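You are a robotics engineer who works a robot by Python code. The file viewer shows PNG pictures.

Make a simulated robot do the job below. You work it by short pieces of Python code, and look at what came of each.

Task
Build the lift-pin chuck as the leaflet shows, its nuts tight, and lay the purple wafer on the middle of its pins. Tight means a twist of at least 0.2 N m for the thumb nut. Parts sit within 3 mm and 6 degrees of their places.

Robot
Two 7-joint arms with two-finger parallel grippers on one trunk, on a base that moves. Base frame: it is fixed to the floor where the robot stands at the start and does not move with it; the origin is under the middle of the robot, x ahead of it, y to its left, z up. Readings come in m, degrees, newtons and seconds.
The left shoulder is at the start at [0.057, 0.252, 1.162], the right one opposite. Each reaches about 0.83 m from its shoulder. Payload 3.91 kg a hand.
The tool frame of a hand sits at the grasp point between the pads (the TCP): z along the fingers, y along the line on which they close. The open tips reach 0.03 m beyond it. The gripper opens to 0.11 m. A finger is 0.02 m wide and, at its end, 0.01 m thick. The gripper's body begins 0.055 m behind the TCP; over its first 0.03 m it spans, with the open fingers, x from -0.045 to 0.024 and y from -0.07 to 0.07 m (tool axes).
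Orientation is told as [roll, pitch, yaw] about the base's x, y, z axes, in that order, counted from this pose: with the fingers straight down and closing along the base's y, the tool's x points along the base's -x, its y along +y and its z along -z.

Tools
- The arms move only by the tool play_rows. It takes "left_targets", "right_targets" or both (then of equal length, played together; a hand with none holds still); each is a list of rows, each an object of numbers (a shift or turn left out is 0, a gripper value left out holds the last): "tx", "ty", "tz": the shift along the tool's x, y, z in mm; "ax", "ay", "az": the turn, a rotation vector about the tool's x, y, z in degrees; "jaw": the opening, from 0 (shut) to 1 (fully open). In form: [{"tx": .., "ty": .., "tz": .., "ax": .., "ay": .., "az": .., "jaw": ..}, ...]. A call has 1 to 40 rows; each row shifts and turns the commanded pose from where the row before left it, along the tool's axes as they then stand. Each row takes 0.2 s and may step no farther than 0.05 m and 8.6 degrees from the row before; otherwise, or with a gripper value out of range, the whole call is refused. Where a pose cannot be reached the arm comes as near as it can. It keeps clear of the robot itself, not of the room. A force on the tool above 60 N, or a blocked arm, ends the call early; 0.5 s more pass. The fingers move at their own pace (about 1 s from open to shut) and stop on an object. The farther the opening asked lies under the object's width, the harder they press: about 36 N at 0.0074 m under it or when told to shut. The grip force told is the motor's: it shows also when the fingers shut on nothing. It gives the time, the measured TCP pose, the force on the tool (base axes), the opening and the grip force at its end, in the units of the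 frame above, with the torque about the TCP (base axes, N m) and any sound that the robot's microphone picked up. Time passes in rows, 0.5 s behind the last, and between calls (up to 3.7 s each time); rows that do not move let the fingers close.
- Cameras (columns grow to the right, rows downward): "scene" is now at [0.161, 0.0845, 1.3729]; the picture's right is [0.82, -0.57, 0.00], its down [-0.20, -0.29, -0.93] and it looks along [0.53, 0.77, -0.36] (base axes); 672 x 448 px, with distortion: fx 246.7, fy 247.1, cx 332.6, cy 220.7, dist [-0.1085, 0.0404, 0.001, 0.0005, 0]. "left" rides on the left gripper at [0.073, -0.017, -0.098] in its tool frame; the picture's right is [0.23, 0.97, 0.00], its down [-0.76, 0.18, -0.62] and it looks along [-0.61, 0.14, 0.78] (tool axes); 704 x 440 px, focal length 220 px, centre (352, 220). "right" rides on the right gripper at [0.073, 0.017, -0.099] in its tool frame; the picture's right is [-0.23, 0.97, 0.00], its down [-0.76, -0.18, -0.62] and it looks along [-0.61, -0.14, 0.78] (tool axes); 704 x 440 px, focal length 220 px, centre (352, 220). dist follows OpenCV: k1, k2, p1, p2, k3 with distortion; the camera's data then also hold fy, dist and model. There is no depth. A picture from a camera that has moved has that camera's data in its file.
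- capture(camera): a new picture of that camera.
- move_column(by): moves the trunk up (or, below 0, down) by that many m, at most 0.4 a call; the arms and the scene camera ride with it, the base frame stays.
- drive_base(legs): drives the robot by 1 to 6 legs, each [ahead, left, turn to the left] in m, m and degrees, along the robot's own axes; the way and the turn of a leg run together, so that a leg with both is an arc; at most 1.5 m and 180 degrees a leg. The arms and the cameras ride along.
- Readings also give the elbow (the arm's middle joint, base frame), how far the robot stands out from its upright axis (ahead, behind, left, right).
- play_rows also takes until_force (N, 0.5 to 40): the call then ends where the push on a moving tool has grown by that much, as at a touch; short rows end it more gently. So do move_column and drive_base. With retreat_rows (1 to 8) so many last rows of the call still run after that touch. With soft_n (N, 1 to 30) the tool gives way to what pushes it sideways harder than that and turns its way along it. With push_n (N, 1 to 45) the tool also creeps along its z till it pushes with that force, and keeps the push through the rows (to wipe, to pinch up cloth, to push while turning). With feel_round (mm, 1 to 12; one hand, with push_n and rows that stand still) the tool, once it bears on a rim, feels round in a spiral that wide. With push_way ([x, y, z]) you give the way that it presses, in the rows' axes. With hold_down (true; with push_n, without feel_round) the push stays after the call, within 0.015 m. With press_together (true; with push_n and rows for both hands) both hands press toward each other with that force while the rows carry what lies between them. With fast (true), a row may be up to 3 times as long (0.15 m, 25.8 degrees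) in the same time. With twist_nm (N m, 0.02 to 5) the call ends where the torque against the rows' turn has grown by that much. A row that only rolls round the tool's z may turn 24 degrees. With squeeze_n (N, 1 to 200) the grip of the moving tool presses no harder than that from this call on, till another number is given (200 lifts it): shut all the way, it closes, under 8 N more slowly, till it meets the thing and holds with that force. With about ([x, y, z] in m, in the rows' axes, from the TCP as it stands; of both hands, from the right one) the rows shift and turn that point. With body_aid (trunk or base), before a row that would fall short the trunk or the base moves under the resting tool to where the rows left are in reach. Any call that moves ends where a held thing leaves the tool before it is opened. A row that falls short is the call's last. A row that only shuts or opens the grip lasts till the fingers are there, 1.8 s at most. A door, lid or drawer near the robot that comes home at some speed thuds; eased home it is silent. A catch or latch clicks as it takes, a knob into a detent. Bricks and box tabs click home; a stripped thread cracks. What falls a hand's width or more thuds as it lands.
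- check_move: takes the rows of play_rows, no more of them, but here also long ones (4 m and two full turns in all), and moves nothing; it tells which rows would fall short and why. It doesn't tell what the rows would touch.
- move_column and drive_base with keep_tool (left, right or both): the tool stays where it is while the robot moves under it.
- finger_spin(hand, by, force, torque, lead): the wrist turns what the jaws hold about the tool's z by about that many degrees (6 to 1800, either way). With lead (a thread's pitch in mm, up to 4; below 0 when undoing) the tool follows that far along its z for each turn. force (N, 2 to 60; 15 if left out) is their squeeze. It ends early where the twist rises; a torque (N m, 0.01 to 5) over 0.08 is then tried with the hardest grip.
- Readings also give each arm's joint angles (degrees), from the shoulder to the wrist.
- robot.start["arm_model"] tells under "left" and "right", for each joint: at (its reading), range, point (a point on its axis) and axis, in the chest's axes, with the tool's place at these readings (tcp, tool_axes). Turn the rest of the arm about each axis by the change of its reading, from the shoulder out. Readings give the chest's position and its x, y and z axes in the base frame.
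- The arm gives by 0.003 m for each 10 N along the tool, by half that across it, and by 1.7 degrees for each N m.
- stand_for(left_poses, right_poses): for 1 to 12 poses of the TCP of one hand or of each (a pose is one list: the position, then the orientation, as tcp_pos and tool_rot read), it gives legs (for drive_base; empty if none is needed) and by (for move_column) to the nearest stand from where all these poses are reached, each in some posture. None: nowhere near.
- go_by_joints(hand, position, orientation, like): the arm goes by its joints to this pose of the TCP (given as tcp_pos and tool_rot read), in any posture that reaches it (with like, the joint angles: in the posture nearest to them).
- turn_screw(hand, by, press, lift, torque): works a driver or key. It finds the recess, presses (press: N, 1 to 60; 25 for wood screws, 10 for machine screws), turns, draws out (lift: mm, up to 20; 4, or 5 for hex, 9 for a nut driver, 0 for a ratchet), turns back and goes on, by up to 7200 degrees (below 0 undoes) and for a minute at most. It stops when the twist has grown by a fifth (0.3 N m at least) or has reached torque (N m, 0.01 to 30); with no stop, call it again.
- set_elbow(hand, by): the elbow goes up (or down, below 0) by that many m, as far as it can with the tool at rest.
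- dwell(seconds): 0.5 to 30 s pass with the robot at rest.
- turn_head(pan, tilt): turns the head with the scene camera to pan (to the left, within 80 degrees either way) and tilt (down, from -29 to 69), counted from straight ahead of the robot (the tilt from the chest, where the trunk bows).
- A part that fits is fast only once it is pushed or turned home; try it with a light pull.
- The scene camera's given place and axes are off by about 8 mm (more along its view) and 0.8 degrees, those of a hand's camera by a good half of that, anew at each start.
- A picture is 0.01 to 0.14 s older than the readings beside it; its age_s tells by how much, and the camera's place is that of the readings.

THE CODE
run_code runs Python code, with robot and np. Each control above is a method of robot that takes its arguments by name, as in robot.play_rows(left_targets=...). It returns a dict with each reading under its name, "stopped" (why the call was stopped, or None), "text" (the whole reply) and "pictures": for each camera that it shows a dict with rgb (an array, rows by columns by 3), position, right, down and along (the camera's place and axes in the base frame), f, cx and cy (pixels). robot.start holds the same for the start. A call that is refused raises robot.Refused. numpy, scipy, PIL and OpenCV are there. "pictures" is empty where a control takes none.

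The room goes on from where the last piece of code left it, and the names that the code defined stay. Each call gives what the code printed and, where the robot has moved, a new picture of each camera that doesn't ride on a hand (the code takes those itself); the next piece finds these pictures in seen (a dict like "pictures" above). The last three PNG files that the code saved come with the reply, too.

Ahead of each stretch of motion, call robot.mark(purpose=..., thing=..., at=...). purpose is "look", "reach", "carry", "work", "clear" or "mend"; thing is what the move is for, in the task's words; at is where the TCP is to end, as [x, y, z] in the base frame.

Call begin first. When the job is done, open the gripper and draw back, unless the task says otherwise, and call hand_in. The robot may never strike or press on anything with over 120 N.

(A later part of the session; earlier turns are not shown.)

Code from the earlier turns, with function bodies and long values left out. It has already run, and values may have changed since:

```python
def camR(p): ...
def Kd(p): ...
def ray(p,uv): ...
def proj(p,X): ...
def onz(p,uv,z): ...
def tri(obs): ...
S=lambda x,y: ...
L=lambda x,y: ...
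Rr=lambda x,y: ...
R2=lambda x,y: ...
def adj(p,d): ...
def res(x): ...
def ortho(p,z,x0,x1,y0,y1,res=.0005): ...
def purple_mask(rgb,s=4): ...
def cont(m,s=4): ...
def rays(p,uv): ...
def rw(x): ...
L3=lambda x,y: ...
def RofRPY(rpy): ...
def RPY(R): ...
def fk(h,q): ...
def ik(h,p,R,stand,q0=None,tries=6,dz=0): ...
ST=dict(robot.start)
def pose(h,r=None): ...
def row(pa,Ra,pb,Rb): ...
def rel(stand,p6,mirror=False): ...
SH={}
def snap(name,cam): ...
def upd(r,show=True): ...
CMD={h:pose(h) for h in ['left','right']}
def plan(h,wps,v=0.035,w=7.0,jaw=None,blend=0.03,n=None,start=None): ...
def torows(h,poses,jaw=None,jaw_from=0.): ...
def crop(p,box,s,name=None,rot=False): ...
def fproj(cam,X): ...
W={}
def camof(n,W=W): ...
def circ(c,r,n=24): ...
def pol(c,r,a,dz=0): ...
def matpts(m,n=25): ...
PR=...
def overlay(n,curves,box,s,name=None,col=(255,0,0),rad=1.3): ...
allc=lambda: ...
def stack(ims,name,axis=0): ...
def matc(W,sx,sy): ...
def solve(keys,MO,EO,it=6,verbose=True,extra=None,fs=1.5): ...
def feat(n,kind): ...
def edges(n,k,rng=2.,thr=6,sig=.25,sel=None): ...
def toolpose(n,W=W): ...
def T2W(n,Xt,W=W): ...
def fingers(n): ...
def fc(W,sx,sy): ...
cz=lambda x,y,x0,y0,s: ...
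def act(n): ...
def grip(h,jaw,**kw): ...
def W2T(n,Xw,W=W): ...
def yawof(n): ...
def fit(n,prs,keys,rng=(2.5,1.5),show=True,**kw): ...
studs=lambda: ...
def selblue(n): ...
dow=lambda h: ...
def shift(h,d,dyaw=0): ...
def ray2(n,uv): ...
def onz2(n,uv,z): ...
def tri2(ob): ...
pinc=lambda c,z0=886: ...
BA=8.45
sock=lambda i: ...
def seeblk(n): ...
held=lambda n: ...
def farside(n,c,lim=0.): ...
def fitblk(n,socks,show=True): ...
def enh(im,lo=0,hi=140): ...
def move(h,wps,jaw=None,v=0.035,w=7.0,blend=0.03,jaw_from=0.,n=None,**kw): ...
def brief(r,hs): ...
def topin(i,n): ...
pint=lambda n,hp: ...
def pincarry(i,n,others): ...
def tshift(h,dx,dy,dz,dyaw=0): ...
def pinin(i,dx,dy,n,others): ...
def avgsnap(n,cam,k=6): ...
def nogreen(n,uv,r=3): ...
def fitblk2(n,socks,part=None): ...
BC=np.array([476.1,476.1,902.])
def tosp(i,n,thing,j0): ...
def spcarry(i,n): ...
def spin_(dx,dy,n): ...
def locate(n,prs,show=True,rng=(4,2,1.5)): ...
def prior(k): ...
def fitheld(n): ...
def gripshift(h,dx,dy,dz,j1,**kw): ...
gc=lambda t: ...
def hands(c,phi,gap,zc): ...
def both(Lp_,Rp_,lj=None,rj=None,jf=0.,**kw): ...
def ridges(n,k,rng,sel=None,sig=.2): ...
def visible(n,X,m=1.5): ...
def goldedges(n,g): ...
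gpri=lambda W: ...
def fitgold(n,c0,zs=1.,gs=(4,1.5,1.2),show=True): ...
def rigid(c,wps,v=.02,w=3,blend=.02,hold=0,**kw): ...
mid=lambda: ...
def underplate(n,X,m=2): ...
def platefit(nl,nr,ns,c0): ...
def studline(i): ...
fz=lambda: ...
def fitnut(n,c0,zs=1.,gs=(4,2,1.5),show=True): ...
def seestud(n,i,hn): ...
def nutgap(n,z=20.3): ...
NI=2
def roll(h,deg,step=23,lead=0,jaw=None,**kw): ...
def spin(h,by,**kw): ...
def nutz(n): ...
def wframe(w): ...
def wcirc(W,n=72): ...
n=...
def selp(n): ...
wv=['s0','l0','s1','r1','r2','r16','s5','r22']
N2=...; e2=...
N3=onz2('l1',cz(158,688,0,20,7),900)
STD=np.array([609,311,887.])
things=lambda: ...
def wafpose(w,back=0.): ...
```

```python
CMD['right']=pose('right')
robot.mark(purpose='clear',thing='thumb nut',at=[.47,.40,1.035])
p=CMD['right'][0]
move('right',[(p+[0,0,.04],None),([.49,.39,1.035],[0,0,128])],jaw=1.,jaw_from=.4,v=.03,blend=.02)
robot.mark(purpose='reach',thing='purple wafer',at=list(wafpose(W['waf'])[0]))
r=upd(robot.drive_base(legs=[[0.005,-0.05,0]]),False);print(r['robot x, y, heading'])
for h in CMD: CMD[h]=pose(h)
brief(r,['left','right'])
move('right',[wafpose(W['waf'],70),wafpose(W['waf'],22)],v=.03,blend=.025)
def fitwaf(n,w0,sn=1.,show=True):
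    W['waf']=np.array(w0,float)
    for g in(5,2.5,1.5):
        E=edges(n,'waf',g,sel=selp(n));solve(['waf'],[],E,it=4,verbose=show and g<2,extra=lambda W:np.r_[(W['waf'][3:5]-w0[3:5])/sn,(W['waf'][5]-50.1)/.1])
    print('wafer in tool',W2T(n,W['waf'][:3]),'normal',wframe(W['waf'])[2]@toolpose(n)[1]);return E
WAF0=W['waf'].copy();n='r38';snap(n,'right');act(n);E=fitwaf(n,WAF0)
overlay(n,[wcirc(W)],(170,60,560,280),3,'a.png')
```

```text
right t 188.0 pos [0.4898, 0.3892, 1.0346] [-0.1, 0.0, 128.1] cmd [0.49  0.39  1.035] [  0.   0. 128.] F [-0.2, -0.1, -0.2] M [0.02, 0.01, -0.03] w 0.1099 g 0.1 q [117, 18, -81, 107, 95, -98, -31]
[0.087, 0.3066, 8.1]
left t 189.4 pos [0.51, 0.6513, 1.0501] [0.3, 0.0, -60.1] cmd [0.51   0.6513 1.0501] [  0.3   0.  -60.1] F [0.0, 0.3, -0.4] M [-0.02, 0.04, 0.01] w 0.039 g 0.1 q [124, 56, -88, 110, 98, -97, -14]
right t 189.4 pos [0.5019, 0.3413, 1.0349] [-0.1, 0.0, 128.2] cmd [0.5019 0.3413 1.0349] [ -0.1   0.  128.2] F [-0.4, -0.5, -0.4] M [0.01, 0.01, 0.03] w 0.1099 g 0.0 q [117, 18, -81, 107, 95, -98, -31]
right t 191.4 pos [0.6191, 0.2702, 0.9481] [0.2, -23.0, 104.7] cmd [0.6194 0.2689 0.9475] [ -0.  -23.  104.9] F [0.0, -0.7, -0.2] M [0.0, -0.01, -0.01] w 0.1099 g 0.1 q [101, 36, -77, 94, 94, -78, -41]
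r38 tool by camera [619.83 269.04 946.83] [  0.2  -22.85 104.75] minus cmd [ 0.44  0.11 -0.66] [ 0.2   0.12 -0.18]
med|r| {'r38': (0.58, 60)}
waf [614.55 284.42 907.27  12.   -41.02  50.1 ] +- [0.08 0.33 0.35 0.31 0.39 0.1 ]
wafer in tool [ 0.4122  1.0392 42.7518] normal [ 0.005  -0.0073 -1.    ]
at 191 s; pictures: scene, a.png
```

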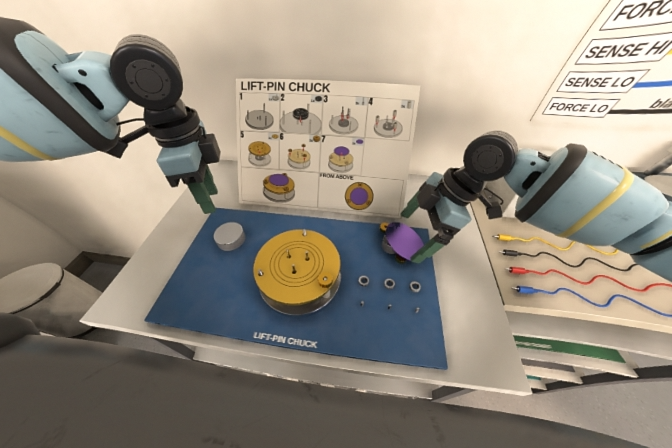

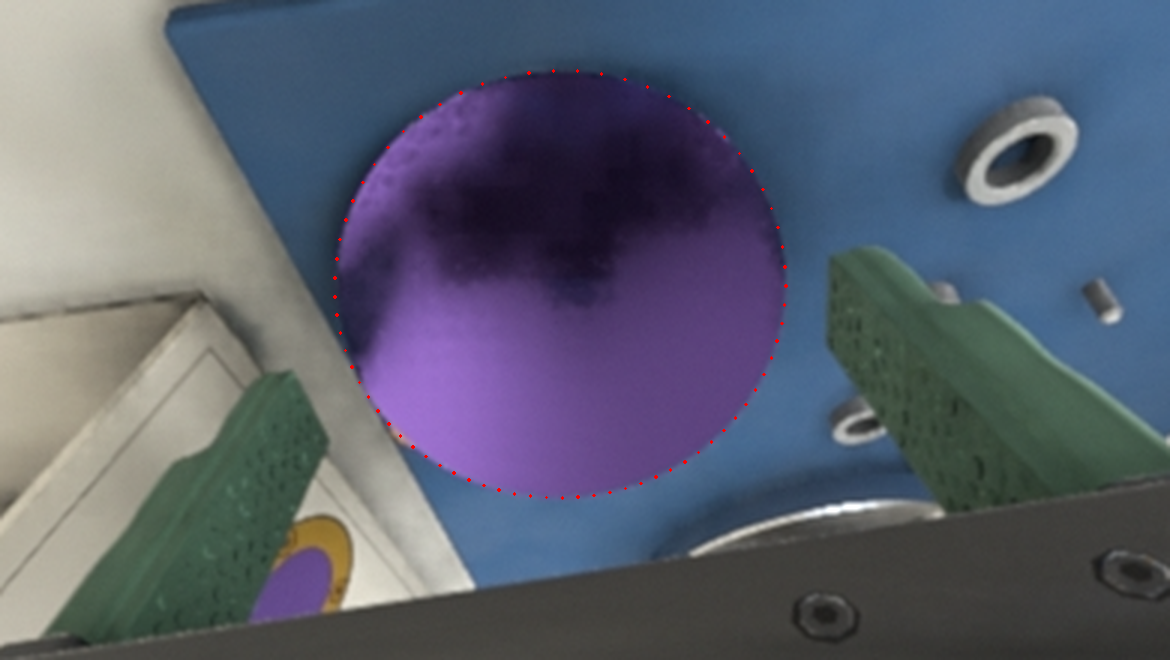

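```python
move('right',[tshift('right',.2,1.0,19.8)],v=.01)
n='r39';snap(n,'right');E=fitwaf(n,np.r_[T2W(n,[0,0,23.3]),WAF0[3:]]);hw=W2T(n,W['waf'][:3])
if abs(hw[0])<2.5 and abs(hw[1])<1.5 and 20<hw[2]<26:
    grip('right',0,squeeze_n=5)
    n='r40';snap(n,'right');E=fitwaf(n,np.r_[T2W(n,hw),WAF0[3:]],3);hw=W2T(n,W['waf'][:3])
overlay(n,[wcirc(W)],(170,60,560,280),3,'a.png')
```

```text
right t 192.4 pos [0.6163, 0.2764, 0.9292] [0.1, -23.0, 104.8] cmd [0.6165 0.276  0.9292] [ -0.  -23.  104.9] F [-0.1, 0.6, 0.3] M [0.0, -0.01, -0.02] w 0.1099 g 0.0 q [99, 35, -77, 94, 92, -77, -41]
med|r| {'r39': (0.4, 47)}
waf [614.06 284.71 907.19  11.96 -40.98  50.1 ] +- [0.08 0.3  0.28 0.3  0.4  0.1 ]
wafer in tool [-0.2714 -0.6961 23.1012] normal [ 0.0056 -0.0103 -0.9999]
right t 193.4 pos [0.6161, 0.2765, 0.929] [0.1, -22.9, 104.8] cmd [0.6165 0.276  0.9292] [ -0.  -23.  104.9] F [-0.4, 0.2, 0.0] M [0.0, -0.01, -0.01] w 0.0993 g 9.2 q [99, 35, -77, 94, 92, -77, -41]
med|r| {'r40': (0.4, 40)}
waf [613.5  284.77 906.85  12.17 -40.83  50.1 ] +- [0.12 0.33 0.3  0.49 0.42 0.1 ]
wafer in tool [-0.1494 -0.3091 23.305 ] normal [ 0.0049 -0.0125 -0.9999]
at 193 s; pictures: scene, a.png
```

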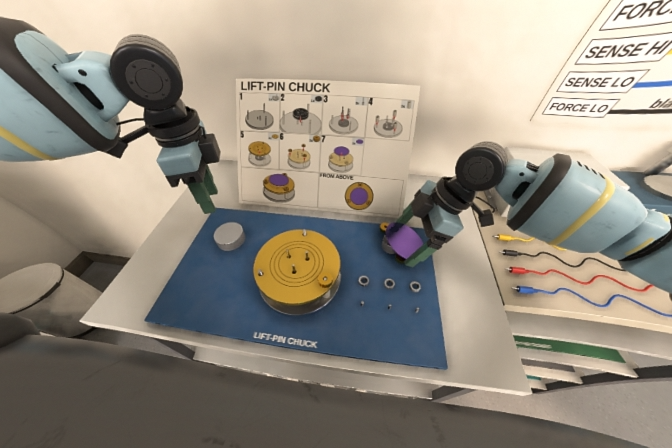

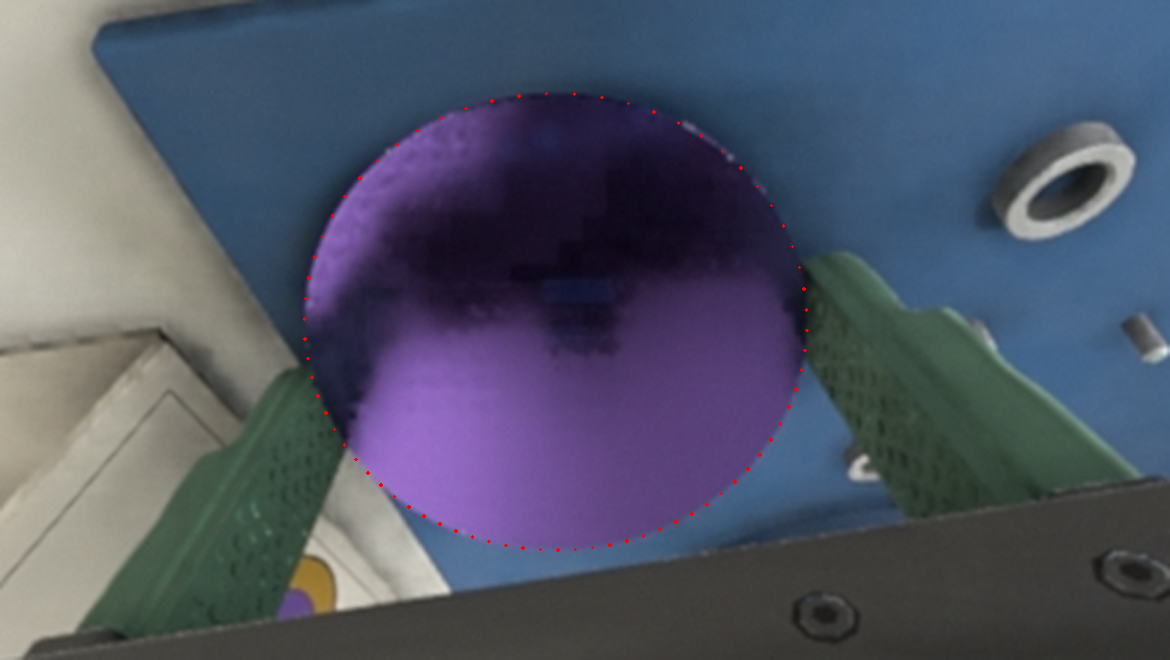

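```python
robot.mark(purpose='carry',thing='purple wafer',at=[.52,.10,.99])
move('right',[tshift('right',0,0,-50),([.52,.10,.99],[0,0,68.4])],v=.02,w=4.5,blend=.025)
n='r41';snap(n,'right');E=fitwaf(n,np.r_[T2W(n,hw),0,0,50.1],5);hw=W2T(n,W['waf'][:3])
snap('s6','scene');locate('s6',['mat'],show=False)
stack([overlay(n,[wcirc(W)],(230,60,500,280),3),overlay('s6',things()[1:],(370,210,436,276),10)],'a.png',1)
```

```text
right t 196.8 pos [0.5193, 0.0995, 0.9901] [0.2, 0.1, 68.6] cmd [0.52 0.1  0.99] [ 0.   0.  68.4] F [-0.4, 0.3, 0.3] M [0.01, 0.0, 0.02] w 0.0995 g 4.9 q [108, 62, -78, 126, 91, -97, 4]
med|r| {'r41': (0.51, 41)}
waf [518.81  99.44 963.06   2.19  -3.06  50.1 ] +- [0.13 0.14 0.38 0.31 0.38 0.1 ]
wafer in tool [-0.5421 -0.582  24.3325] normal [ 0.0227 -0.0294 -0.9993]
at 197 s; pictures: scene, a.png
```

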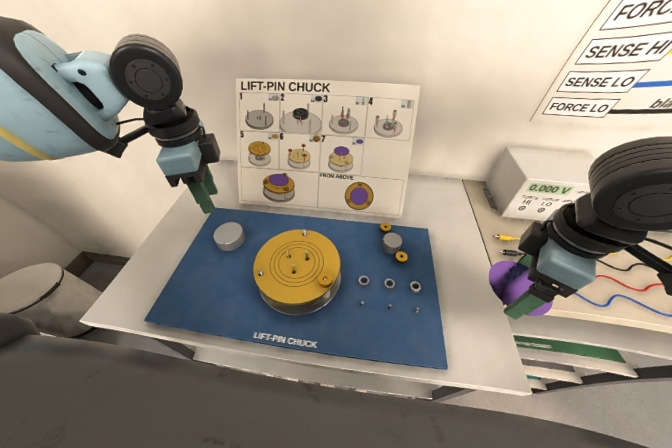

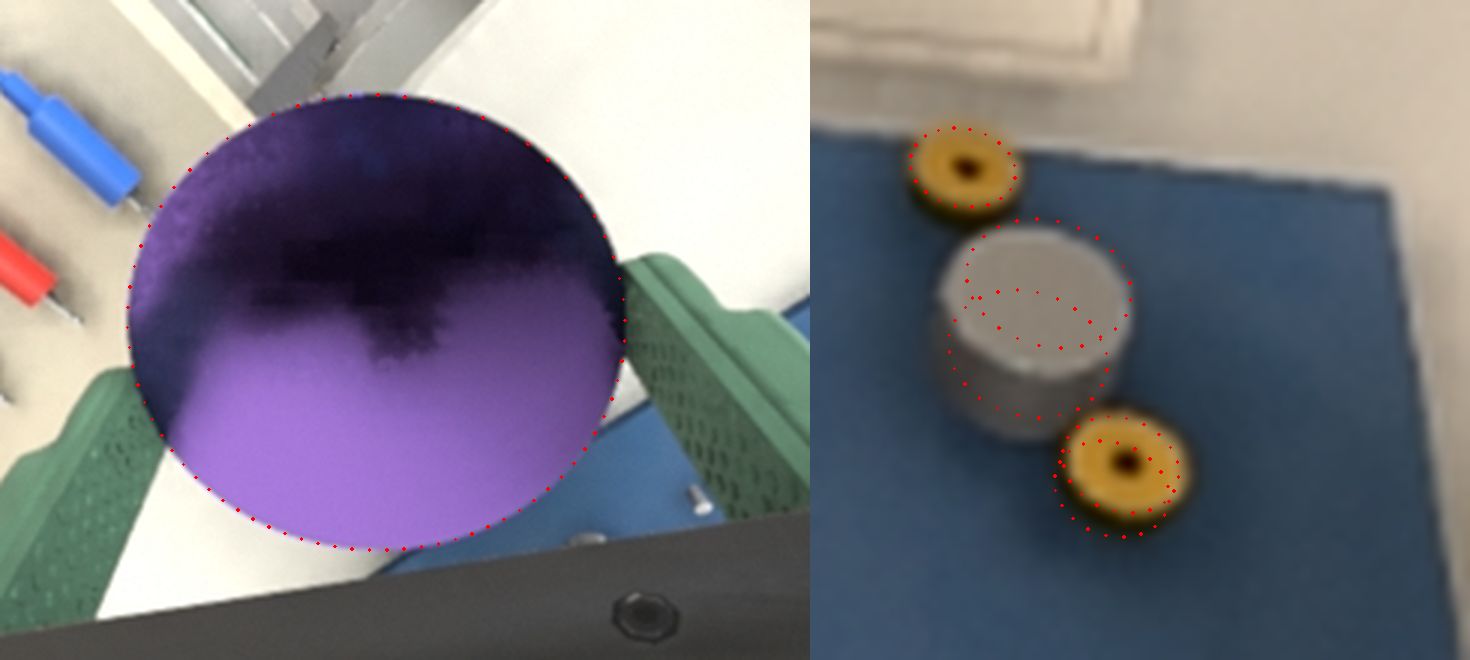

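```python
N3=np.array([575.5,288.7,900.]);N2[2]=900.
def tonut(N_,yaw,n,via):
    t=np.r_[N_[:2],948]/1000
    robot.mark(purpose='reach',thing='thumb nut',at=[t[0],t[1],.921])
    move('left',via+[(t+[0,0,.075],[0,0,yaw]),(t,None)],v=.035,w=7.5,blend=.035,jaw=.35)
    snap(n,'left');act(n);locate(n,['mat','baseo']);hn=fitnut(n,N_,.1);print('nut in tool',hn);return hn
def wafcheck(n):
    snap(n,'right');fitwaf(n,np.r_[T2W(n,hw),0,0,50.1],5,show=False)
hn=tonut(N3,36,'l16',[])
stack([overlay('l16',[PR['no'][0](W),PR['ni'][0](W),PR['mat'][0](W),PR['base'][0](W)],(0,0,704,290),2)],'a.png')
wafcheck('r42')
```

```text
left t 200.4 pos [0.5739, 0.2892, 0.9487] [-0.2, 0.0, 36.0] cmd [0.5755 0.2887 0.948 ] [ 0.  0. 36.] F [-0.2, 0.1, -1.0] M [0.01, 0.0, 0.0] w 0.039 g 0.0 q [118, -3, -98, 76, 96, -82, 106]
l16 tool by camera [574.36 290.25 948.52] [-0.23 -0.07 35.93] minus cmd [-1.14  1.55  0.52] [-0.23 -0.07 -0.07]
med|r| {'l16': (0.56, 55)}
v_l16 [-1.2  -0.58 -0.43 -0.08 -0.05 -0.03] +- [0.23 0.19 0.16 0.05 0.05 0.04]
[('mat', 18), ('baseo', 37)]
med|r| {'l16': (0.36, 46)}
n [575.43 288.61 900.  ] +- [0.07 0.07 0.1 ]
nr [12.42  3.66] +- [0.13 0.15]
nut in tool [-1.1687 -1.7174 48.0584]
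wafer in tool [-0.4978 -0.36   24.3976] normal [ 0.0143 -0.0147 -0.9998]
at 200 s; pictures: scene, a.png
```

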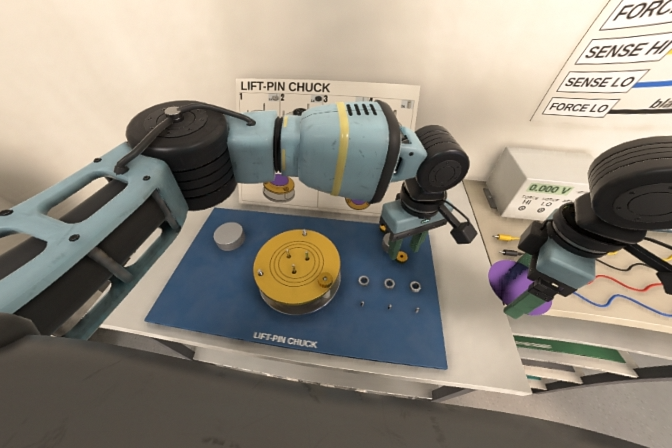

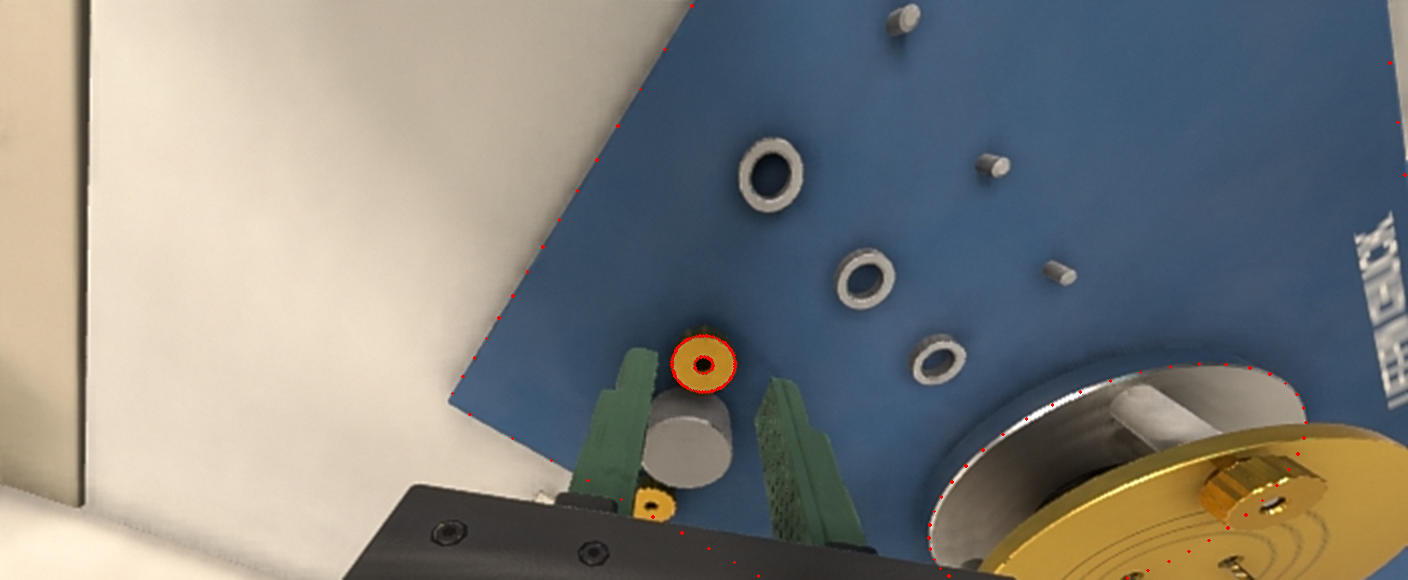

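```python
def picknut(N_,hn,n):
    move('left',[tshift('left',hn[0],hn[1]+.2,hn[2]-21)],v=.015,jaw=.32)
    snap(n,'left');locate(n,['mat','baseo'],show=False);h2=fitnut(n,N_,.1,show=False);print('nut in tool',h2)
    assert np.abs(h2-[0,0,21]).max()<3
    gripshift('left',h2[0],h2[1]+.2,h2[2]-21,.28,squeeze_n=20)
def carrynut(i,yaw,n):
    t=(pol(BC,66,BA+120*i)+[.8,-.3,0])/1000;t[2]=1.017
    robot.mark(purpose='carry',thing='thumb nut',at=list(t))
    move('left',[shift('left',[0,0,103]),(t,[0,0,yaw])],v=.028,blend=.04)
    snap(n,'left');act(n);hn=fitnut(n,T2W(n,[0,0,21]),.1,show=False);print(hn);return hn,seestud(n,i,hn)
picknut(N3,hn,'l17')
assert .022<ST['left_gripper_width']<.025
NI=1;hn,d=carrynut(1,40,'l18')
```

```text
left t 201.5 pos [0.5766, 0.2883, 0.9219] [-0.2, 0.0, 36.0] cmd [0.5773 0.2882 0.9209] [ 0.  0. 36.] F [0.0, -0.7, -0.3] M [-0.01, -0.02, -0.02] w 0.0351 g 0.1 q [115, -4, -100, 74, 94, -80, 105]
nut in tool [ 1.0897  1.0714 20.4842]
left t 202.5 pos [0.5741, 0.29, 0.9219] [-0.2, 0.0, 36.0] cmd [0.5757 0.2885 0.9215] [ 0.  0. 36.] F [0.1, -0.5, 0.2] M [0.02, 0.03, -0.01] w 0.0234 g 18.0 q [116, -3, -100, 75, 93, -80, 106]
left t 205.9 pos [0.4362, 0.5286, 1.0177] [-0.1, 0.4, 39.9] cmd [0.4359 0.5275 1.017 ] [ 0.  0. 40.] F [-0.5, 0.6, -0.5] M [0.0, 0.0, 0.0] w 0.0234 g 17.3 q [127, 46, -95, 128, 100, -88, 114]
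l18 tool by camera [ 436.65  529.64 1018.14] [-0.    0.44 39.97] minus cmd [0.79 2.15 1.14] [-0.    0.44 -0.03]
[-0.0239  0.0538 21.0027]
med|r| {'l18': (0.27, 294)}
gold [475.99 477.23 948.09  77.84] +- [0.11 0.02 0.24 0.1 ]
tip in tool [ 1.3136  0.5345 58.4697] tip-nut world [ -1.4707  -0.6068 -23.4561]
at 206 s; pictures: scene, a.png
```

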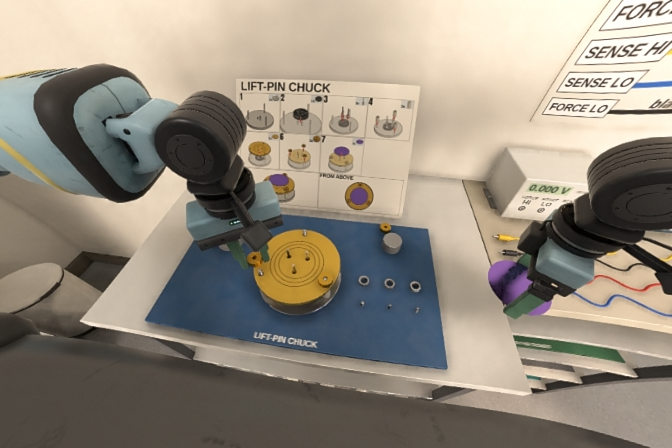

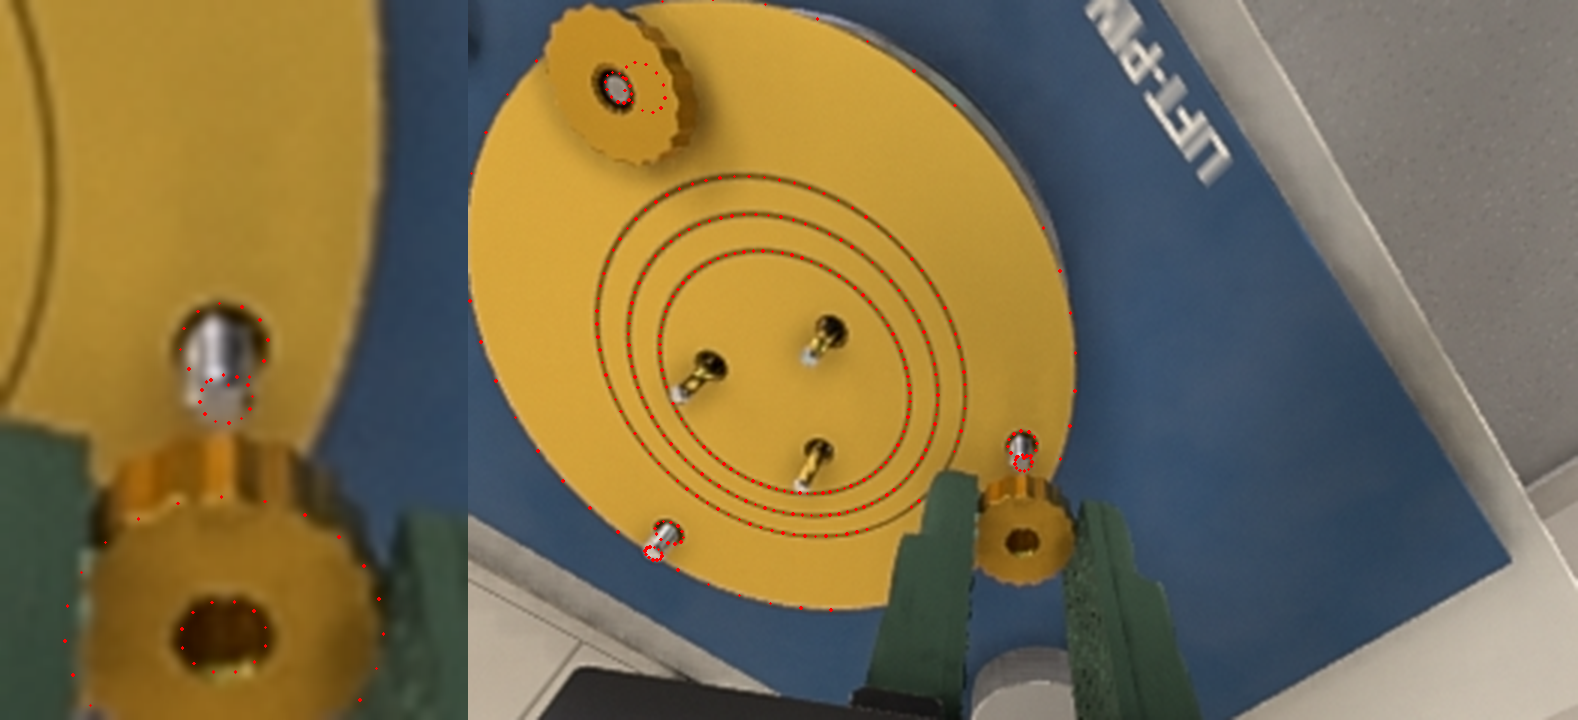

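```python
robot.mark(purpose='carry',thing='thumb nut',at=list(shift('left',[-1.1,-1.0,-30])[0]))
move('left',[shift('left',[-1.1,-1.0,-10]),shift('left',[-1.1,-1.0,-31.5])],v=.007,blend=.003,until_force=3)
n='l19';snap(n,'left');act(n);d=nutgap(n,21)
```

```text
left t 207.8 pos [0.435, 0.5268, 0.9925] [-0.1, 0.4, 39.9] cmd [0.4348 0.5265 0.9925] [ 0.  0. 40.] F [0.2, 0.3, -0.9] M [-0.01, 0.01, 0.03] w 0.0234 g 17.7 q [124, 45, -96, 129, 96, -86, 114]
!! ["stopped in row 6 (left hand): the force on the tool changed by as much as was asked; the commanded pose now lies on the row's line, as far along as the tool got"]
l19 tool by camera [434.82 527.71 991.95] [ 0.01  0.36 39.81] minus cmd [ 0.06  1.22 -0.55] [ 0.01  0.36 -0.19]
med|r| {'l19': (0.28, 276)}
gold [475.03 476.24 947.32  77.9 ] +- [0.1  0.01 0.18 0.09]
tip in tool [ 0.2948  0.694  33.0319] tip-nut world [-0.9948  0.6546  1.971 ]
nut in tool [-0.0626 -0.4459 21.0006] nut top over plate 23.62875488728605
at 208 s; pictures: scene, a.png
```

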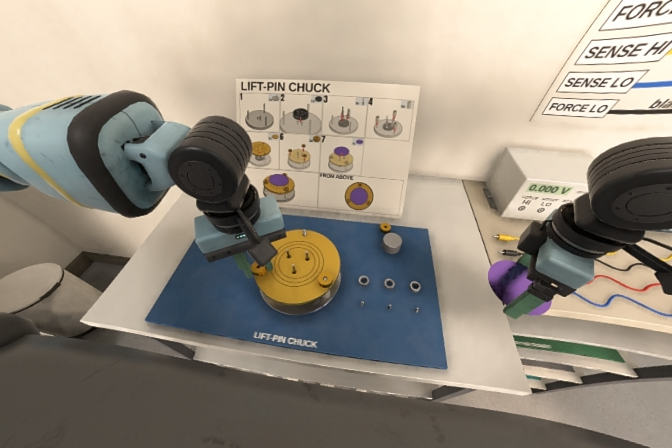

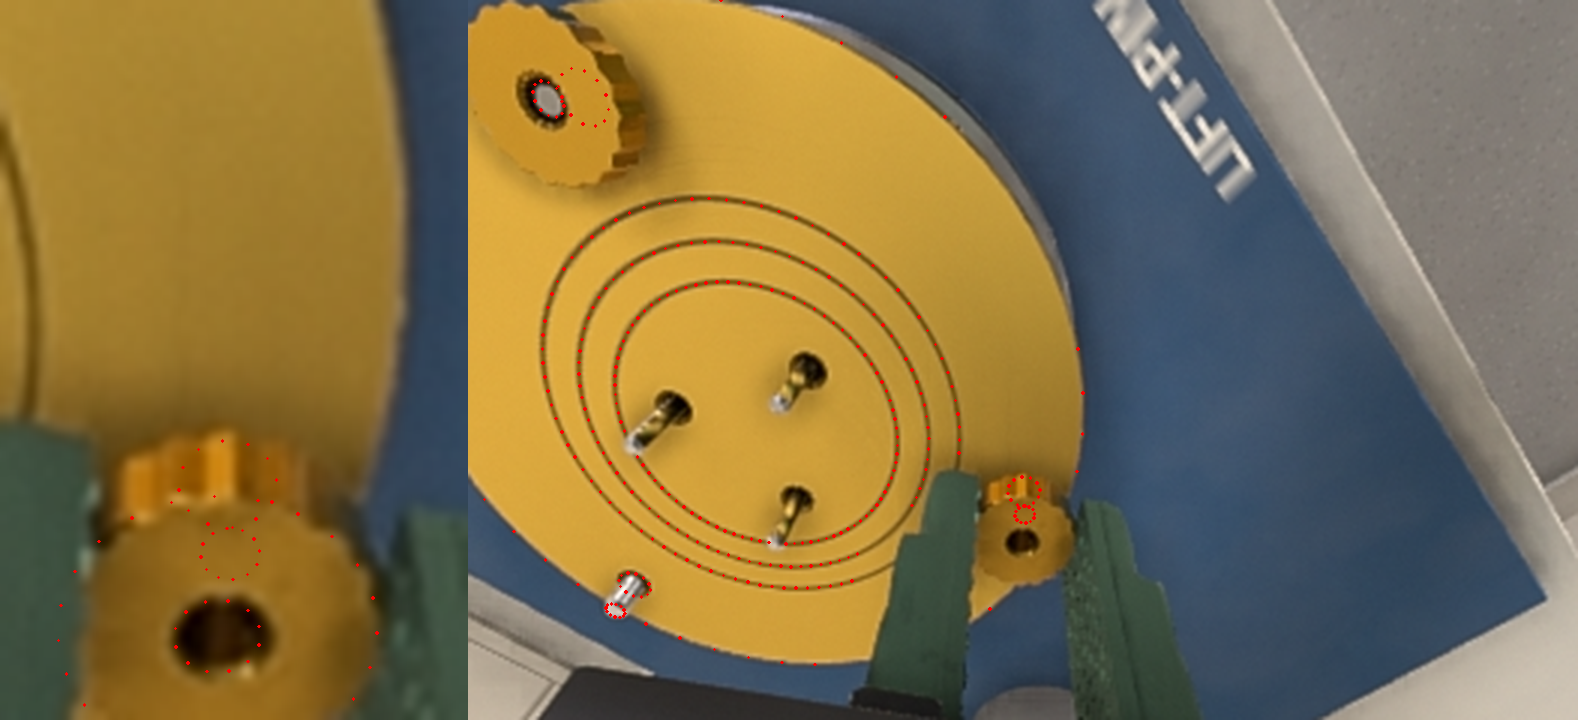

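```python
move('left',[tshift('left',.35,.4,0),tshift('left',.35,.4,7.5)],v=.004,blend=.0002,until_force=4)
n='l20';snap(n,'left');act(n);d=nutgap(n,21)
```

```text
left t 209.3 pos [0.4341, 0.5273, 0.9876] [-0.3, 0.1, 39.9] cmd [0.4342 0.5266 0.9876] [ 0.  0. 40.] F [2.9, 1.2, -0.5] M [0.01, -0.04, 0.04] w 0.0234 g 17.8 q [124, 46, -97, 129, 95, -86, 115]
!! ["stopped in row 4 (left hand): the force on the tool changed by as much as was asked; the commanded pose now lies on the row's line, as far along as the tool got"]
l20 tool by camera [433.97 527.55 987.55] [-0.14  0.16 39.96] minus cmd [-0.26  0.98 -0.05] [-0.14  0.16 -0.04]
med|r| {'l20': (0.24, 274)}
gold [474.72 475.71 948.01  77.96] +- [0.1  0.01 0.17 0.09]
tip in tool [ 0.2458  0.1377 27.9455] tip-nut world [-0.5467 -0.0373  7.0573]
nut in tool [-0.2175 -0.1679 21.0022] nut top over plate 18.542624675209822
at 209 s; pictures: scene, a.png
```

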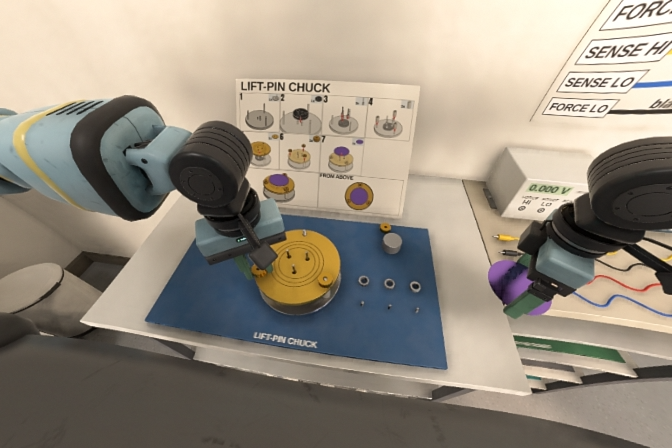

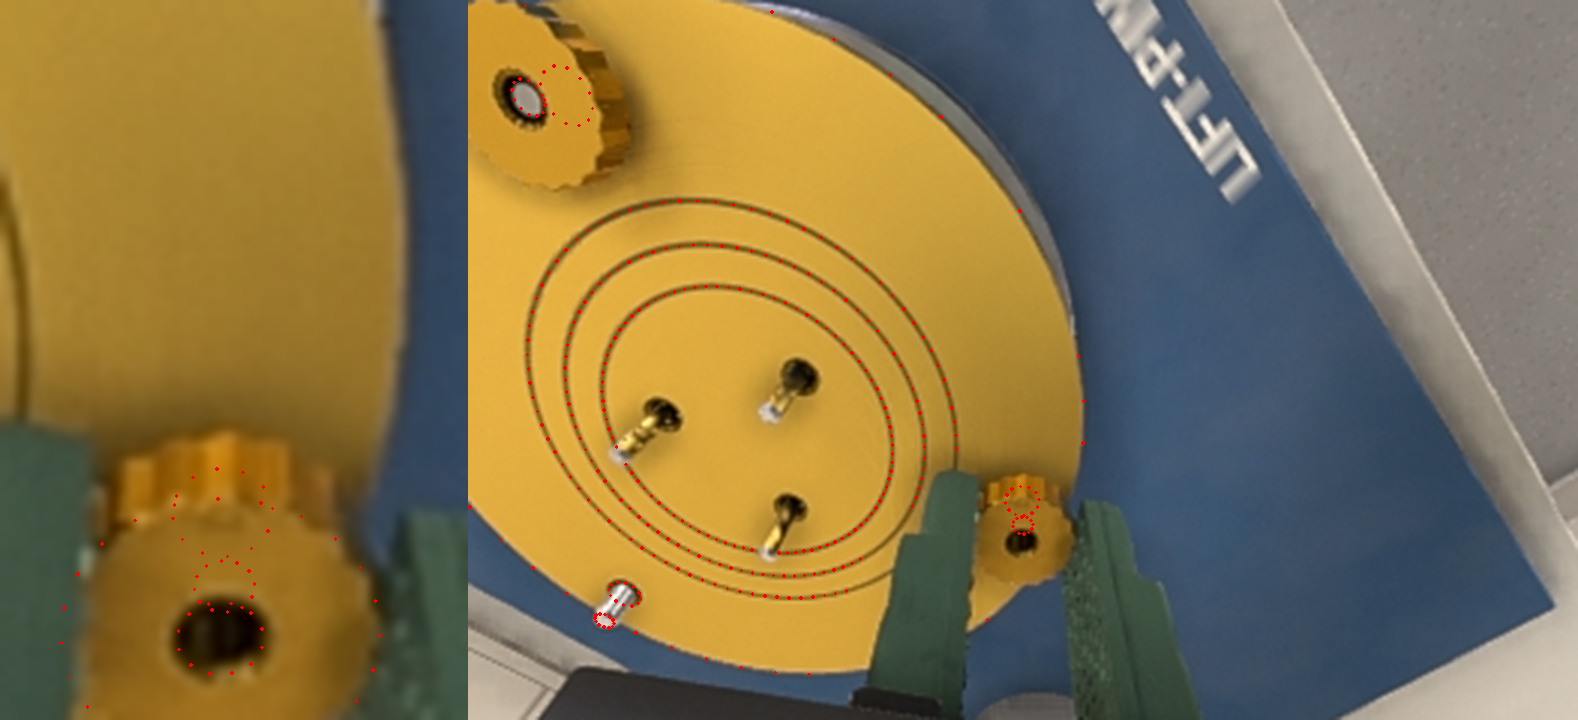

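```python
def roll(h,deg,d=(0,0),step=23,**kw):
    N=int(np.ceil(abs(deg)/step));rows=[dict(az=deg/N) for _ in range(N)]
    t=shift(h,[*d,0],-8);rows=torows(h,[t])+rows
    r=robot.play_rows(**{h+'_targets':rows},**kw);upd(r,False)
    p=t[0].copy();p[2]=ST[h+'_tcp_pos'][2]
    CMD[h]=(p,RofRPY([0,0,ST[h+'_tool_rot'][2]]));brief(r,[h]);return r
robot.mark(purpose='work',thing='thumb nut',at=[.435,.527,.981])
roll('left',253,(.7,.3),push_n=3,twist_nm=.15)
n='l21';snap(n,'left');d=nutgap(n,21);nutz(n);wafcheck('r43')
```

```text
left t 212.9 pos [0.4349, 0.5274, 0.986] [0.1, 0.0, 138.7] cmd [0.4349 0.5269 0.986 ] [  0.    0.  138.7] F [0.5, 1.2, 3.2] M [-0.1, -0.05, 0.02] w 0.0234 g 17.7 q [112, 46, -84, 129, 91, -94, -146]
med|r| {'l21': (0.18, 262)}
gold [475.94 476.19 947.88  77.81] +- [0.03 0.02 0.15 0.11]
tip in tool [-0.2404  0.3722 25.661 ] tip-nut world [-0.3307 -0.2203  9.3389]
nut in tool [-0.1507 -0.0373 20.9989] nut top over plate 16.261078421024422
med|r| {'l21': (0.18, 262)}
gold [475.94 476.19 947.88  77.81] +- [0.03 0.02 0.15 0.11]
tip in tool [-0.2404  0.3722 25.661 ] tip-nut world [-0.4193 -0.0929  9.3396]
nut top over plate 16.44255088622606 in tool [-0.2845  0.1895 20.8179] [12.1155  3.5955]
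wafer in tool [-0.4936 -0.3685 23.9932] normal [ 0.0162 -0.0245 -0.9996]
at 213 s; pictures: scene, a.png
```

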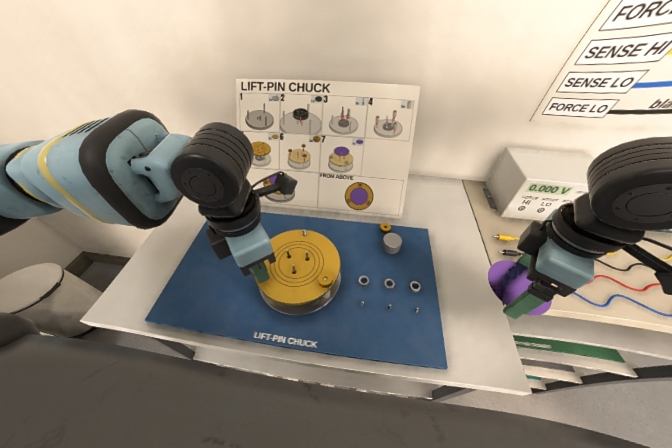

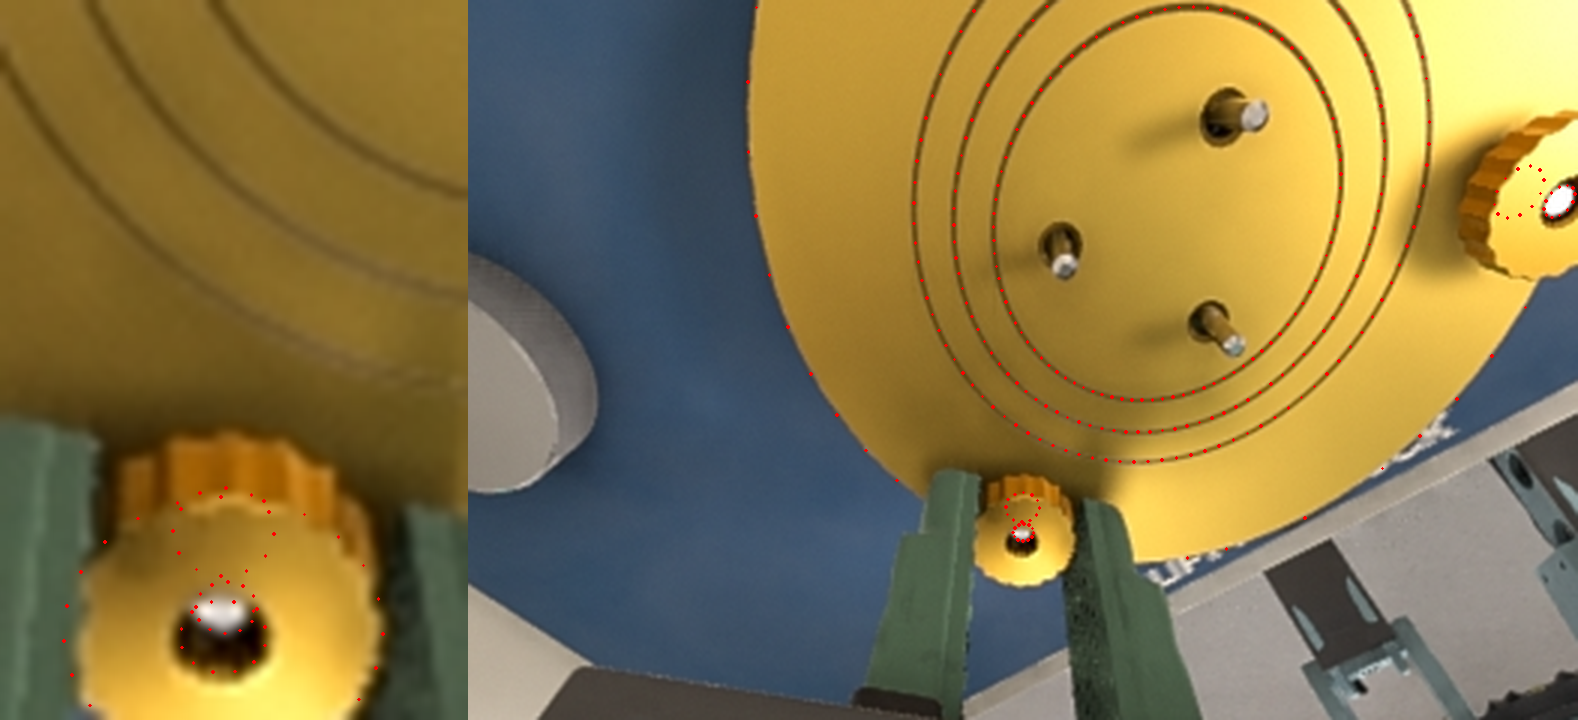

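```python
spin('left',1800,force=15,torque=.3,lead=1.0)
n='l22';snap(n,'left');nutz(n);wafcheck('r44');print(ST['right_gripper_width'],ST['right_grip_force'],ST['right_tcp_pos'],ST['left_elbow'])
```

```text
left t 280.5 pos [0.4336, 0.528, 0.9842] [0.0, -0.2, -15.0] cmd [0.4336 0.528  0.9842] [  0.   0. -15.] F [0.4, -1.4, 0.6] M [-0.02, -0.02, -0.02] w 0.0366 g 0.0 q [86, 38, -55, 129, 82, -116, 59]
!! ['fingers rolled: 1291.0', 'strokes: 11', 'stopped: the twist at the wrist rose to the torque asked for']
med|r| {'l22': (0.21, 156)}
gold [476.19 476.11 946.79  78.  ] +- [0.18 0.08 0.22 0.13]
tip in tool [ 0.7145 -0.2168 24.6619] tip-nut world [-0.7948 -0.0199 10.3345]
nut top over plate 14.443631233245355 in tool [ 0.6973 -0.2315 21.8183] [11.9822  3.7169]
wafer in tool [-0.7329 -0.8775 24.4263] normal [ 0.0208 -0.0372 -0.9991]
0.0995 4.4 [0.5189, 0.1002, 0.9899] [0.3266, 0.7851, 1.0415]
at 281 s; pictures: scene, a.png
```

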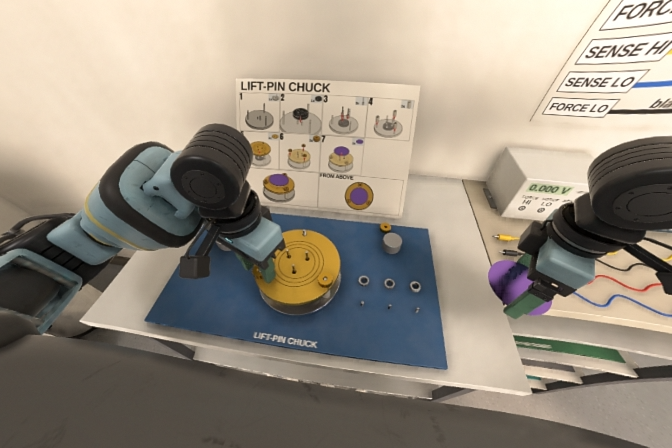

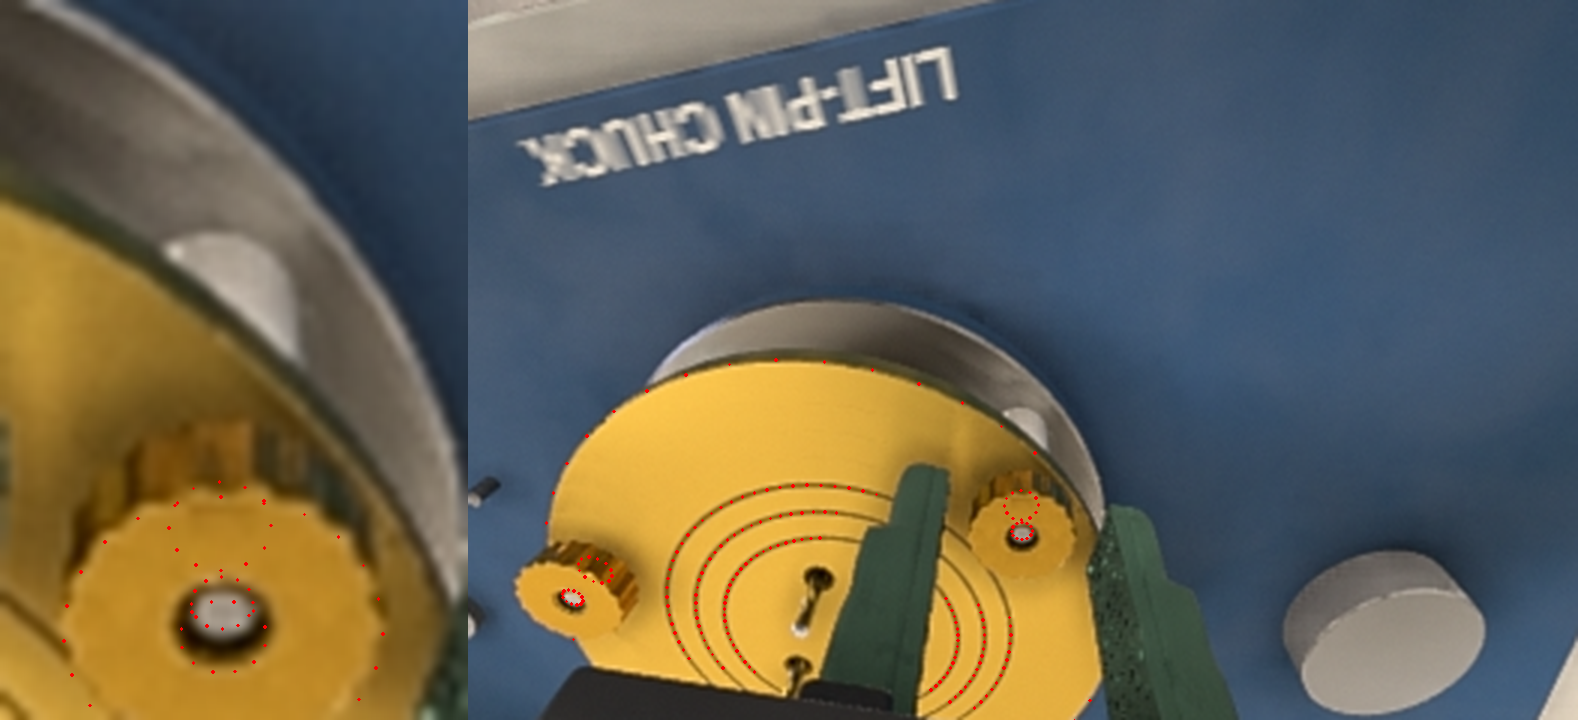

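```python
def nutmodel(i,h,dxy=(0,0)):
    c=pol(W['gold'],66,BA+120*i)+[*dxy,0]
    return [circ(c+[0,0,h],12.1,30),circ(c+[0,0,h],3.8,14),circ(c+[0,0,h-12],12.1,30)]
n='l22';seestud(n,1,np.array([0,0,21.]))
a=overlay(n,nutmodel(1,12.4),(330,170,380,220),14,rad=2);b=overlay(n,nutmodel(2,12.4),(182,192,232,242),14,rad=2)
n='r37';seestud(n,2,np.array([0,0,21.]));c=overlay(n,nutmodel(2,12.4),(330,157,380,207),14,rad=2)
stack([a,b],'a.png',1);snap('s7','scene');stack([c,crop(SH['s7'],(240,235,350,305),10)],'b.png',1)
```

```text
med|r| {'l22': (0.21, 156)}
gold [476.19 476.11 946.79  78.  ] +- [0.18 0.08 0.22 0.13]
tip in tool [ 0.7145 -0.2168 24.6619] tip-nut world [-0.7948 -0.0199 10.3345]
med|r| {'r37': (0.15, 172)}
gold [476.27 475.44 946.57  78.05] +- [0.02 0.15 0.18 0.12]
tip in tool [-0.1553  0.285  21.8282] tip-nut world [-0.2945 -0.2664 13.1698]
at 281 s; pictures: a.png, b.png
```

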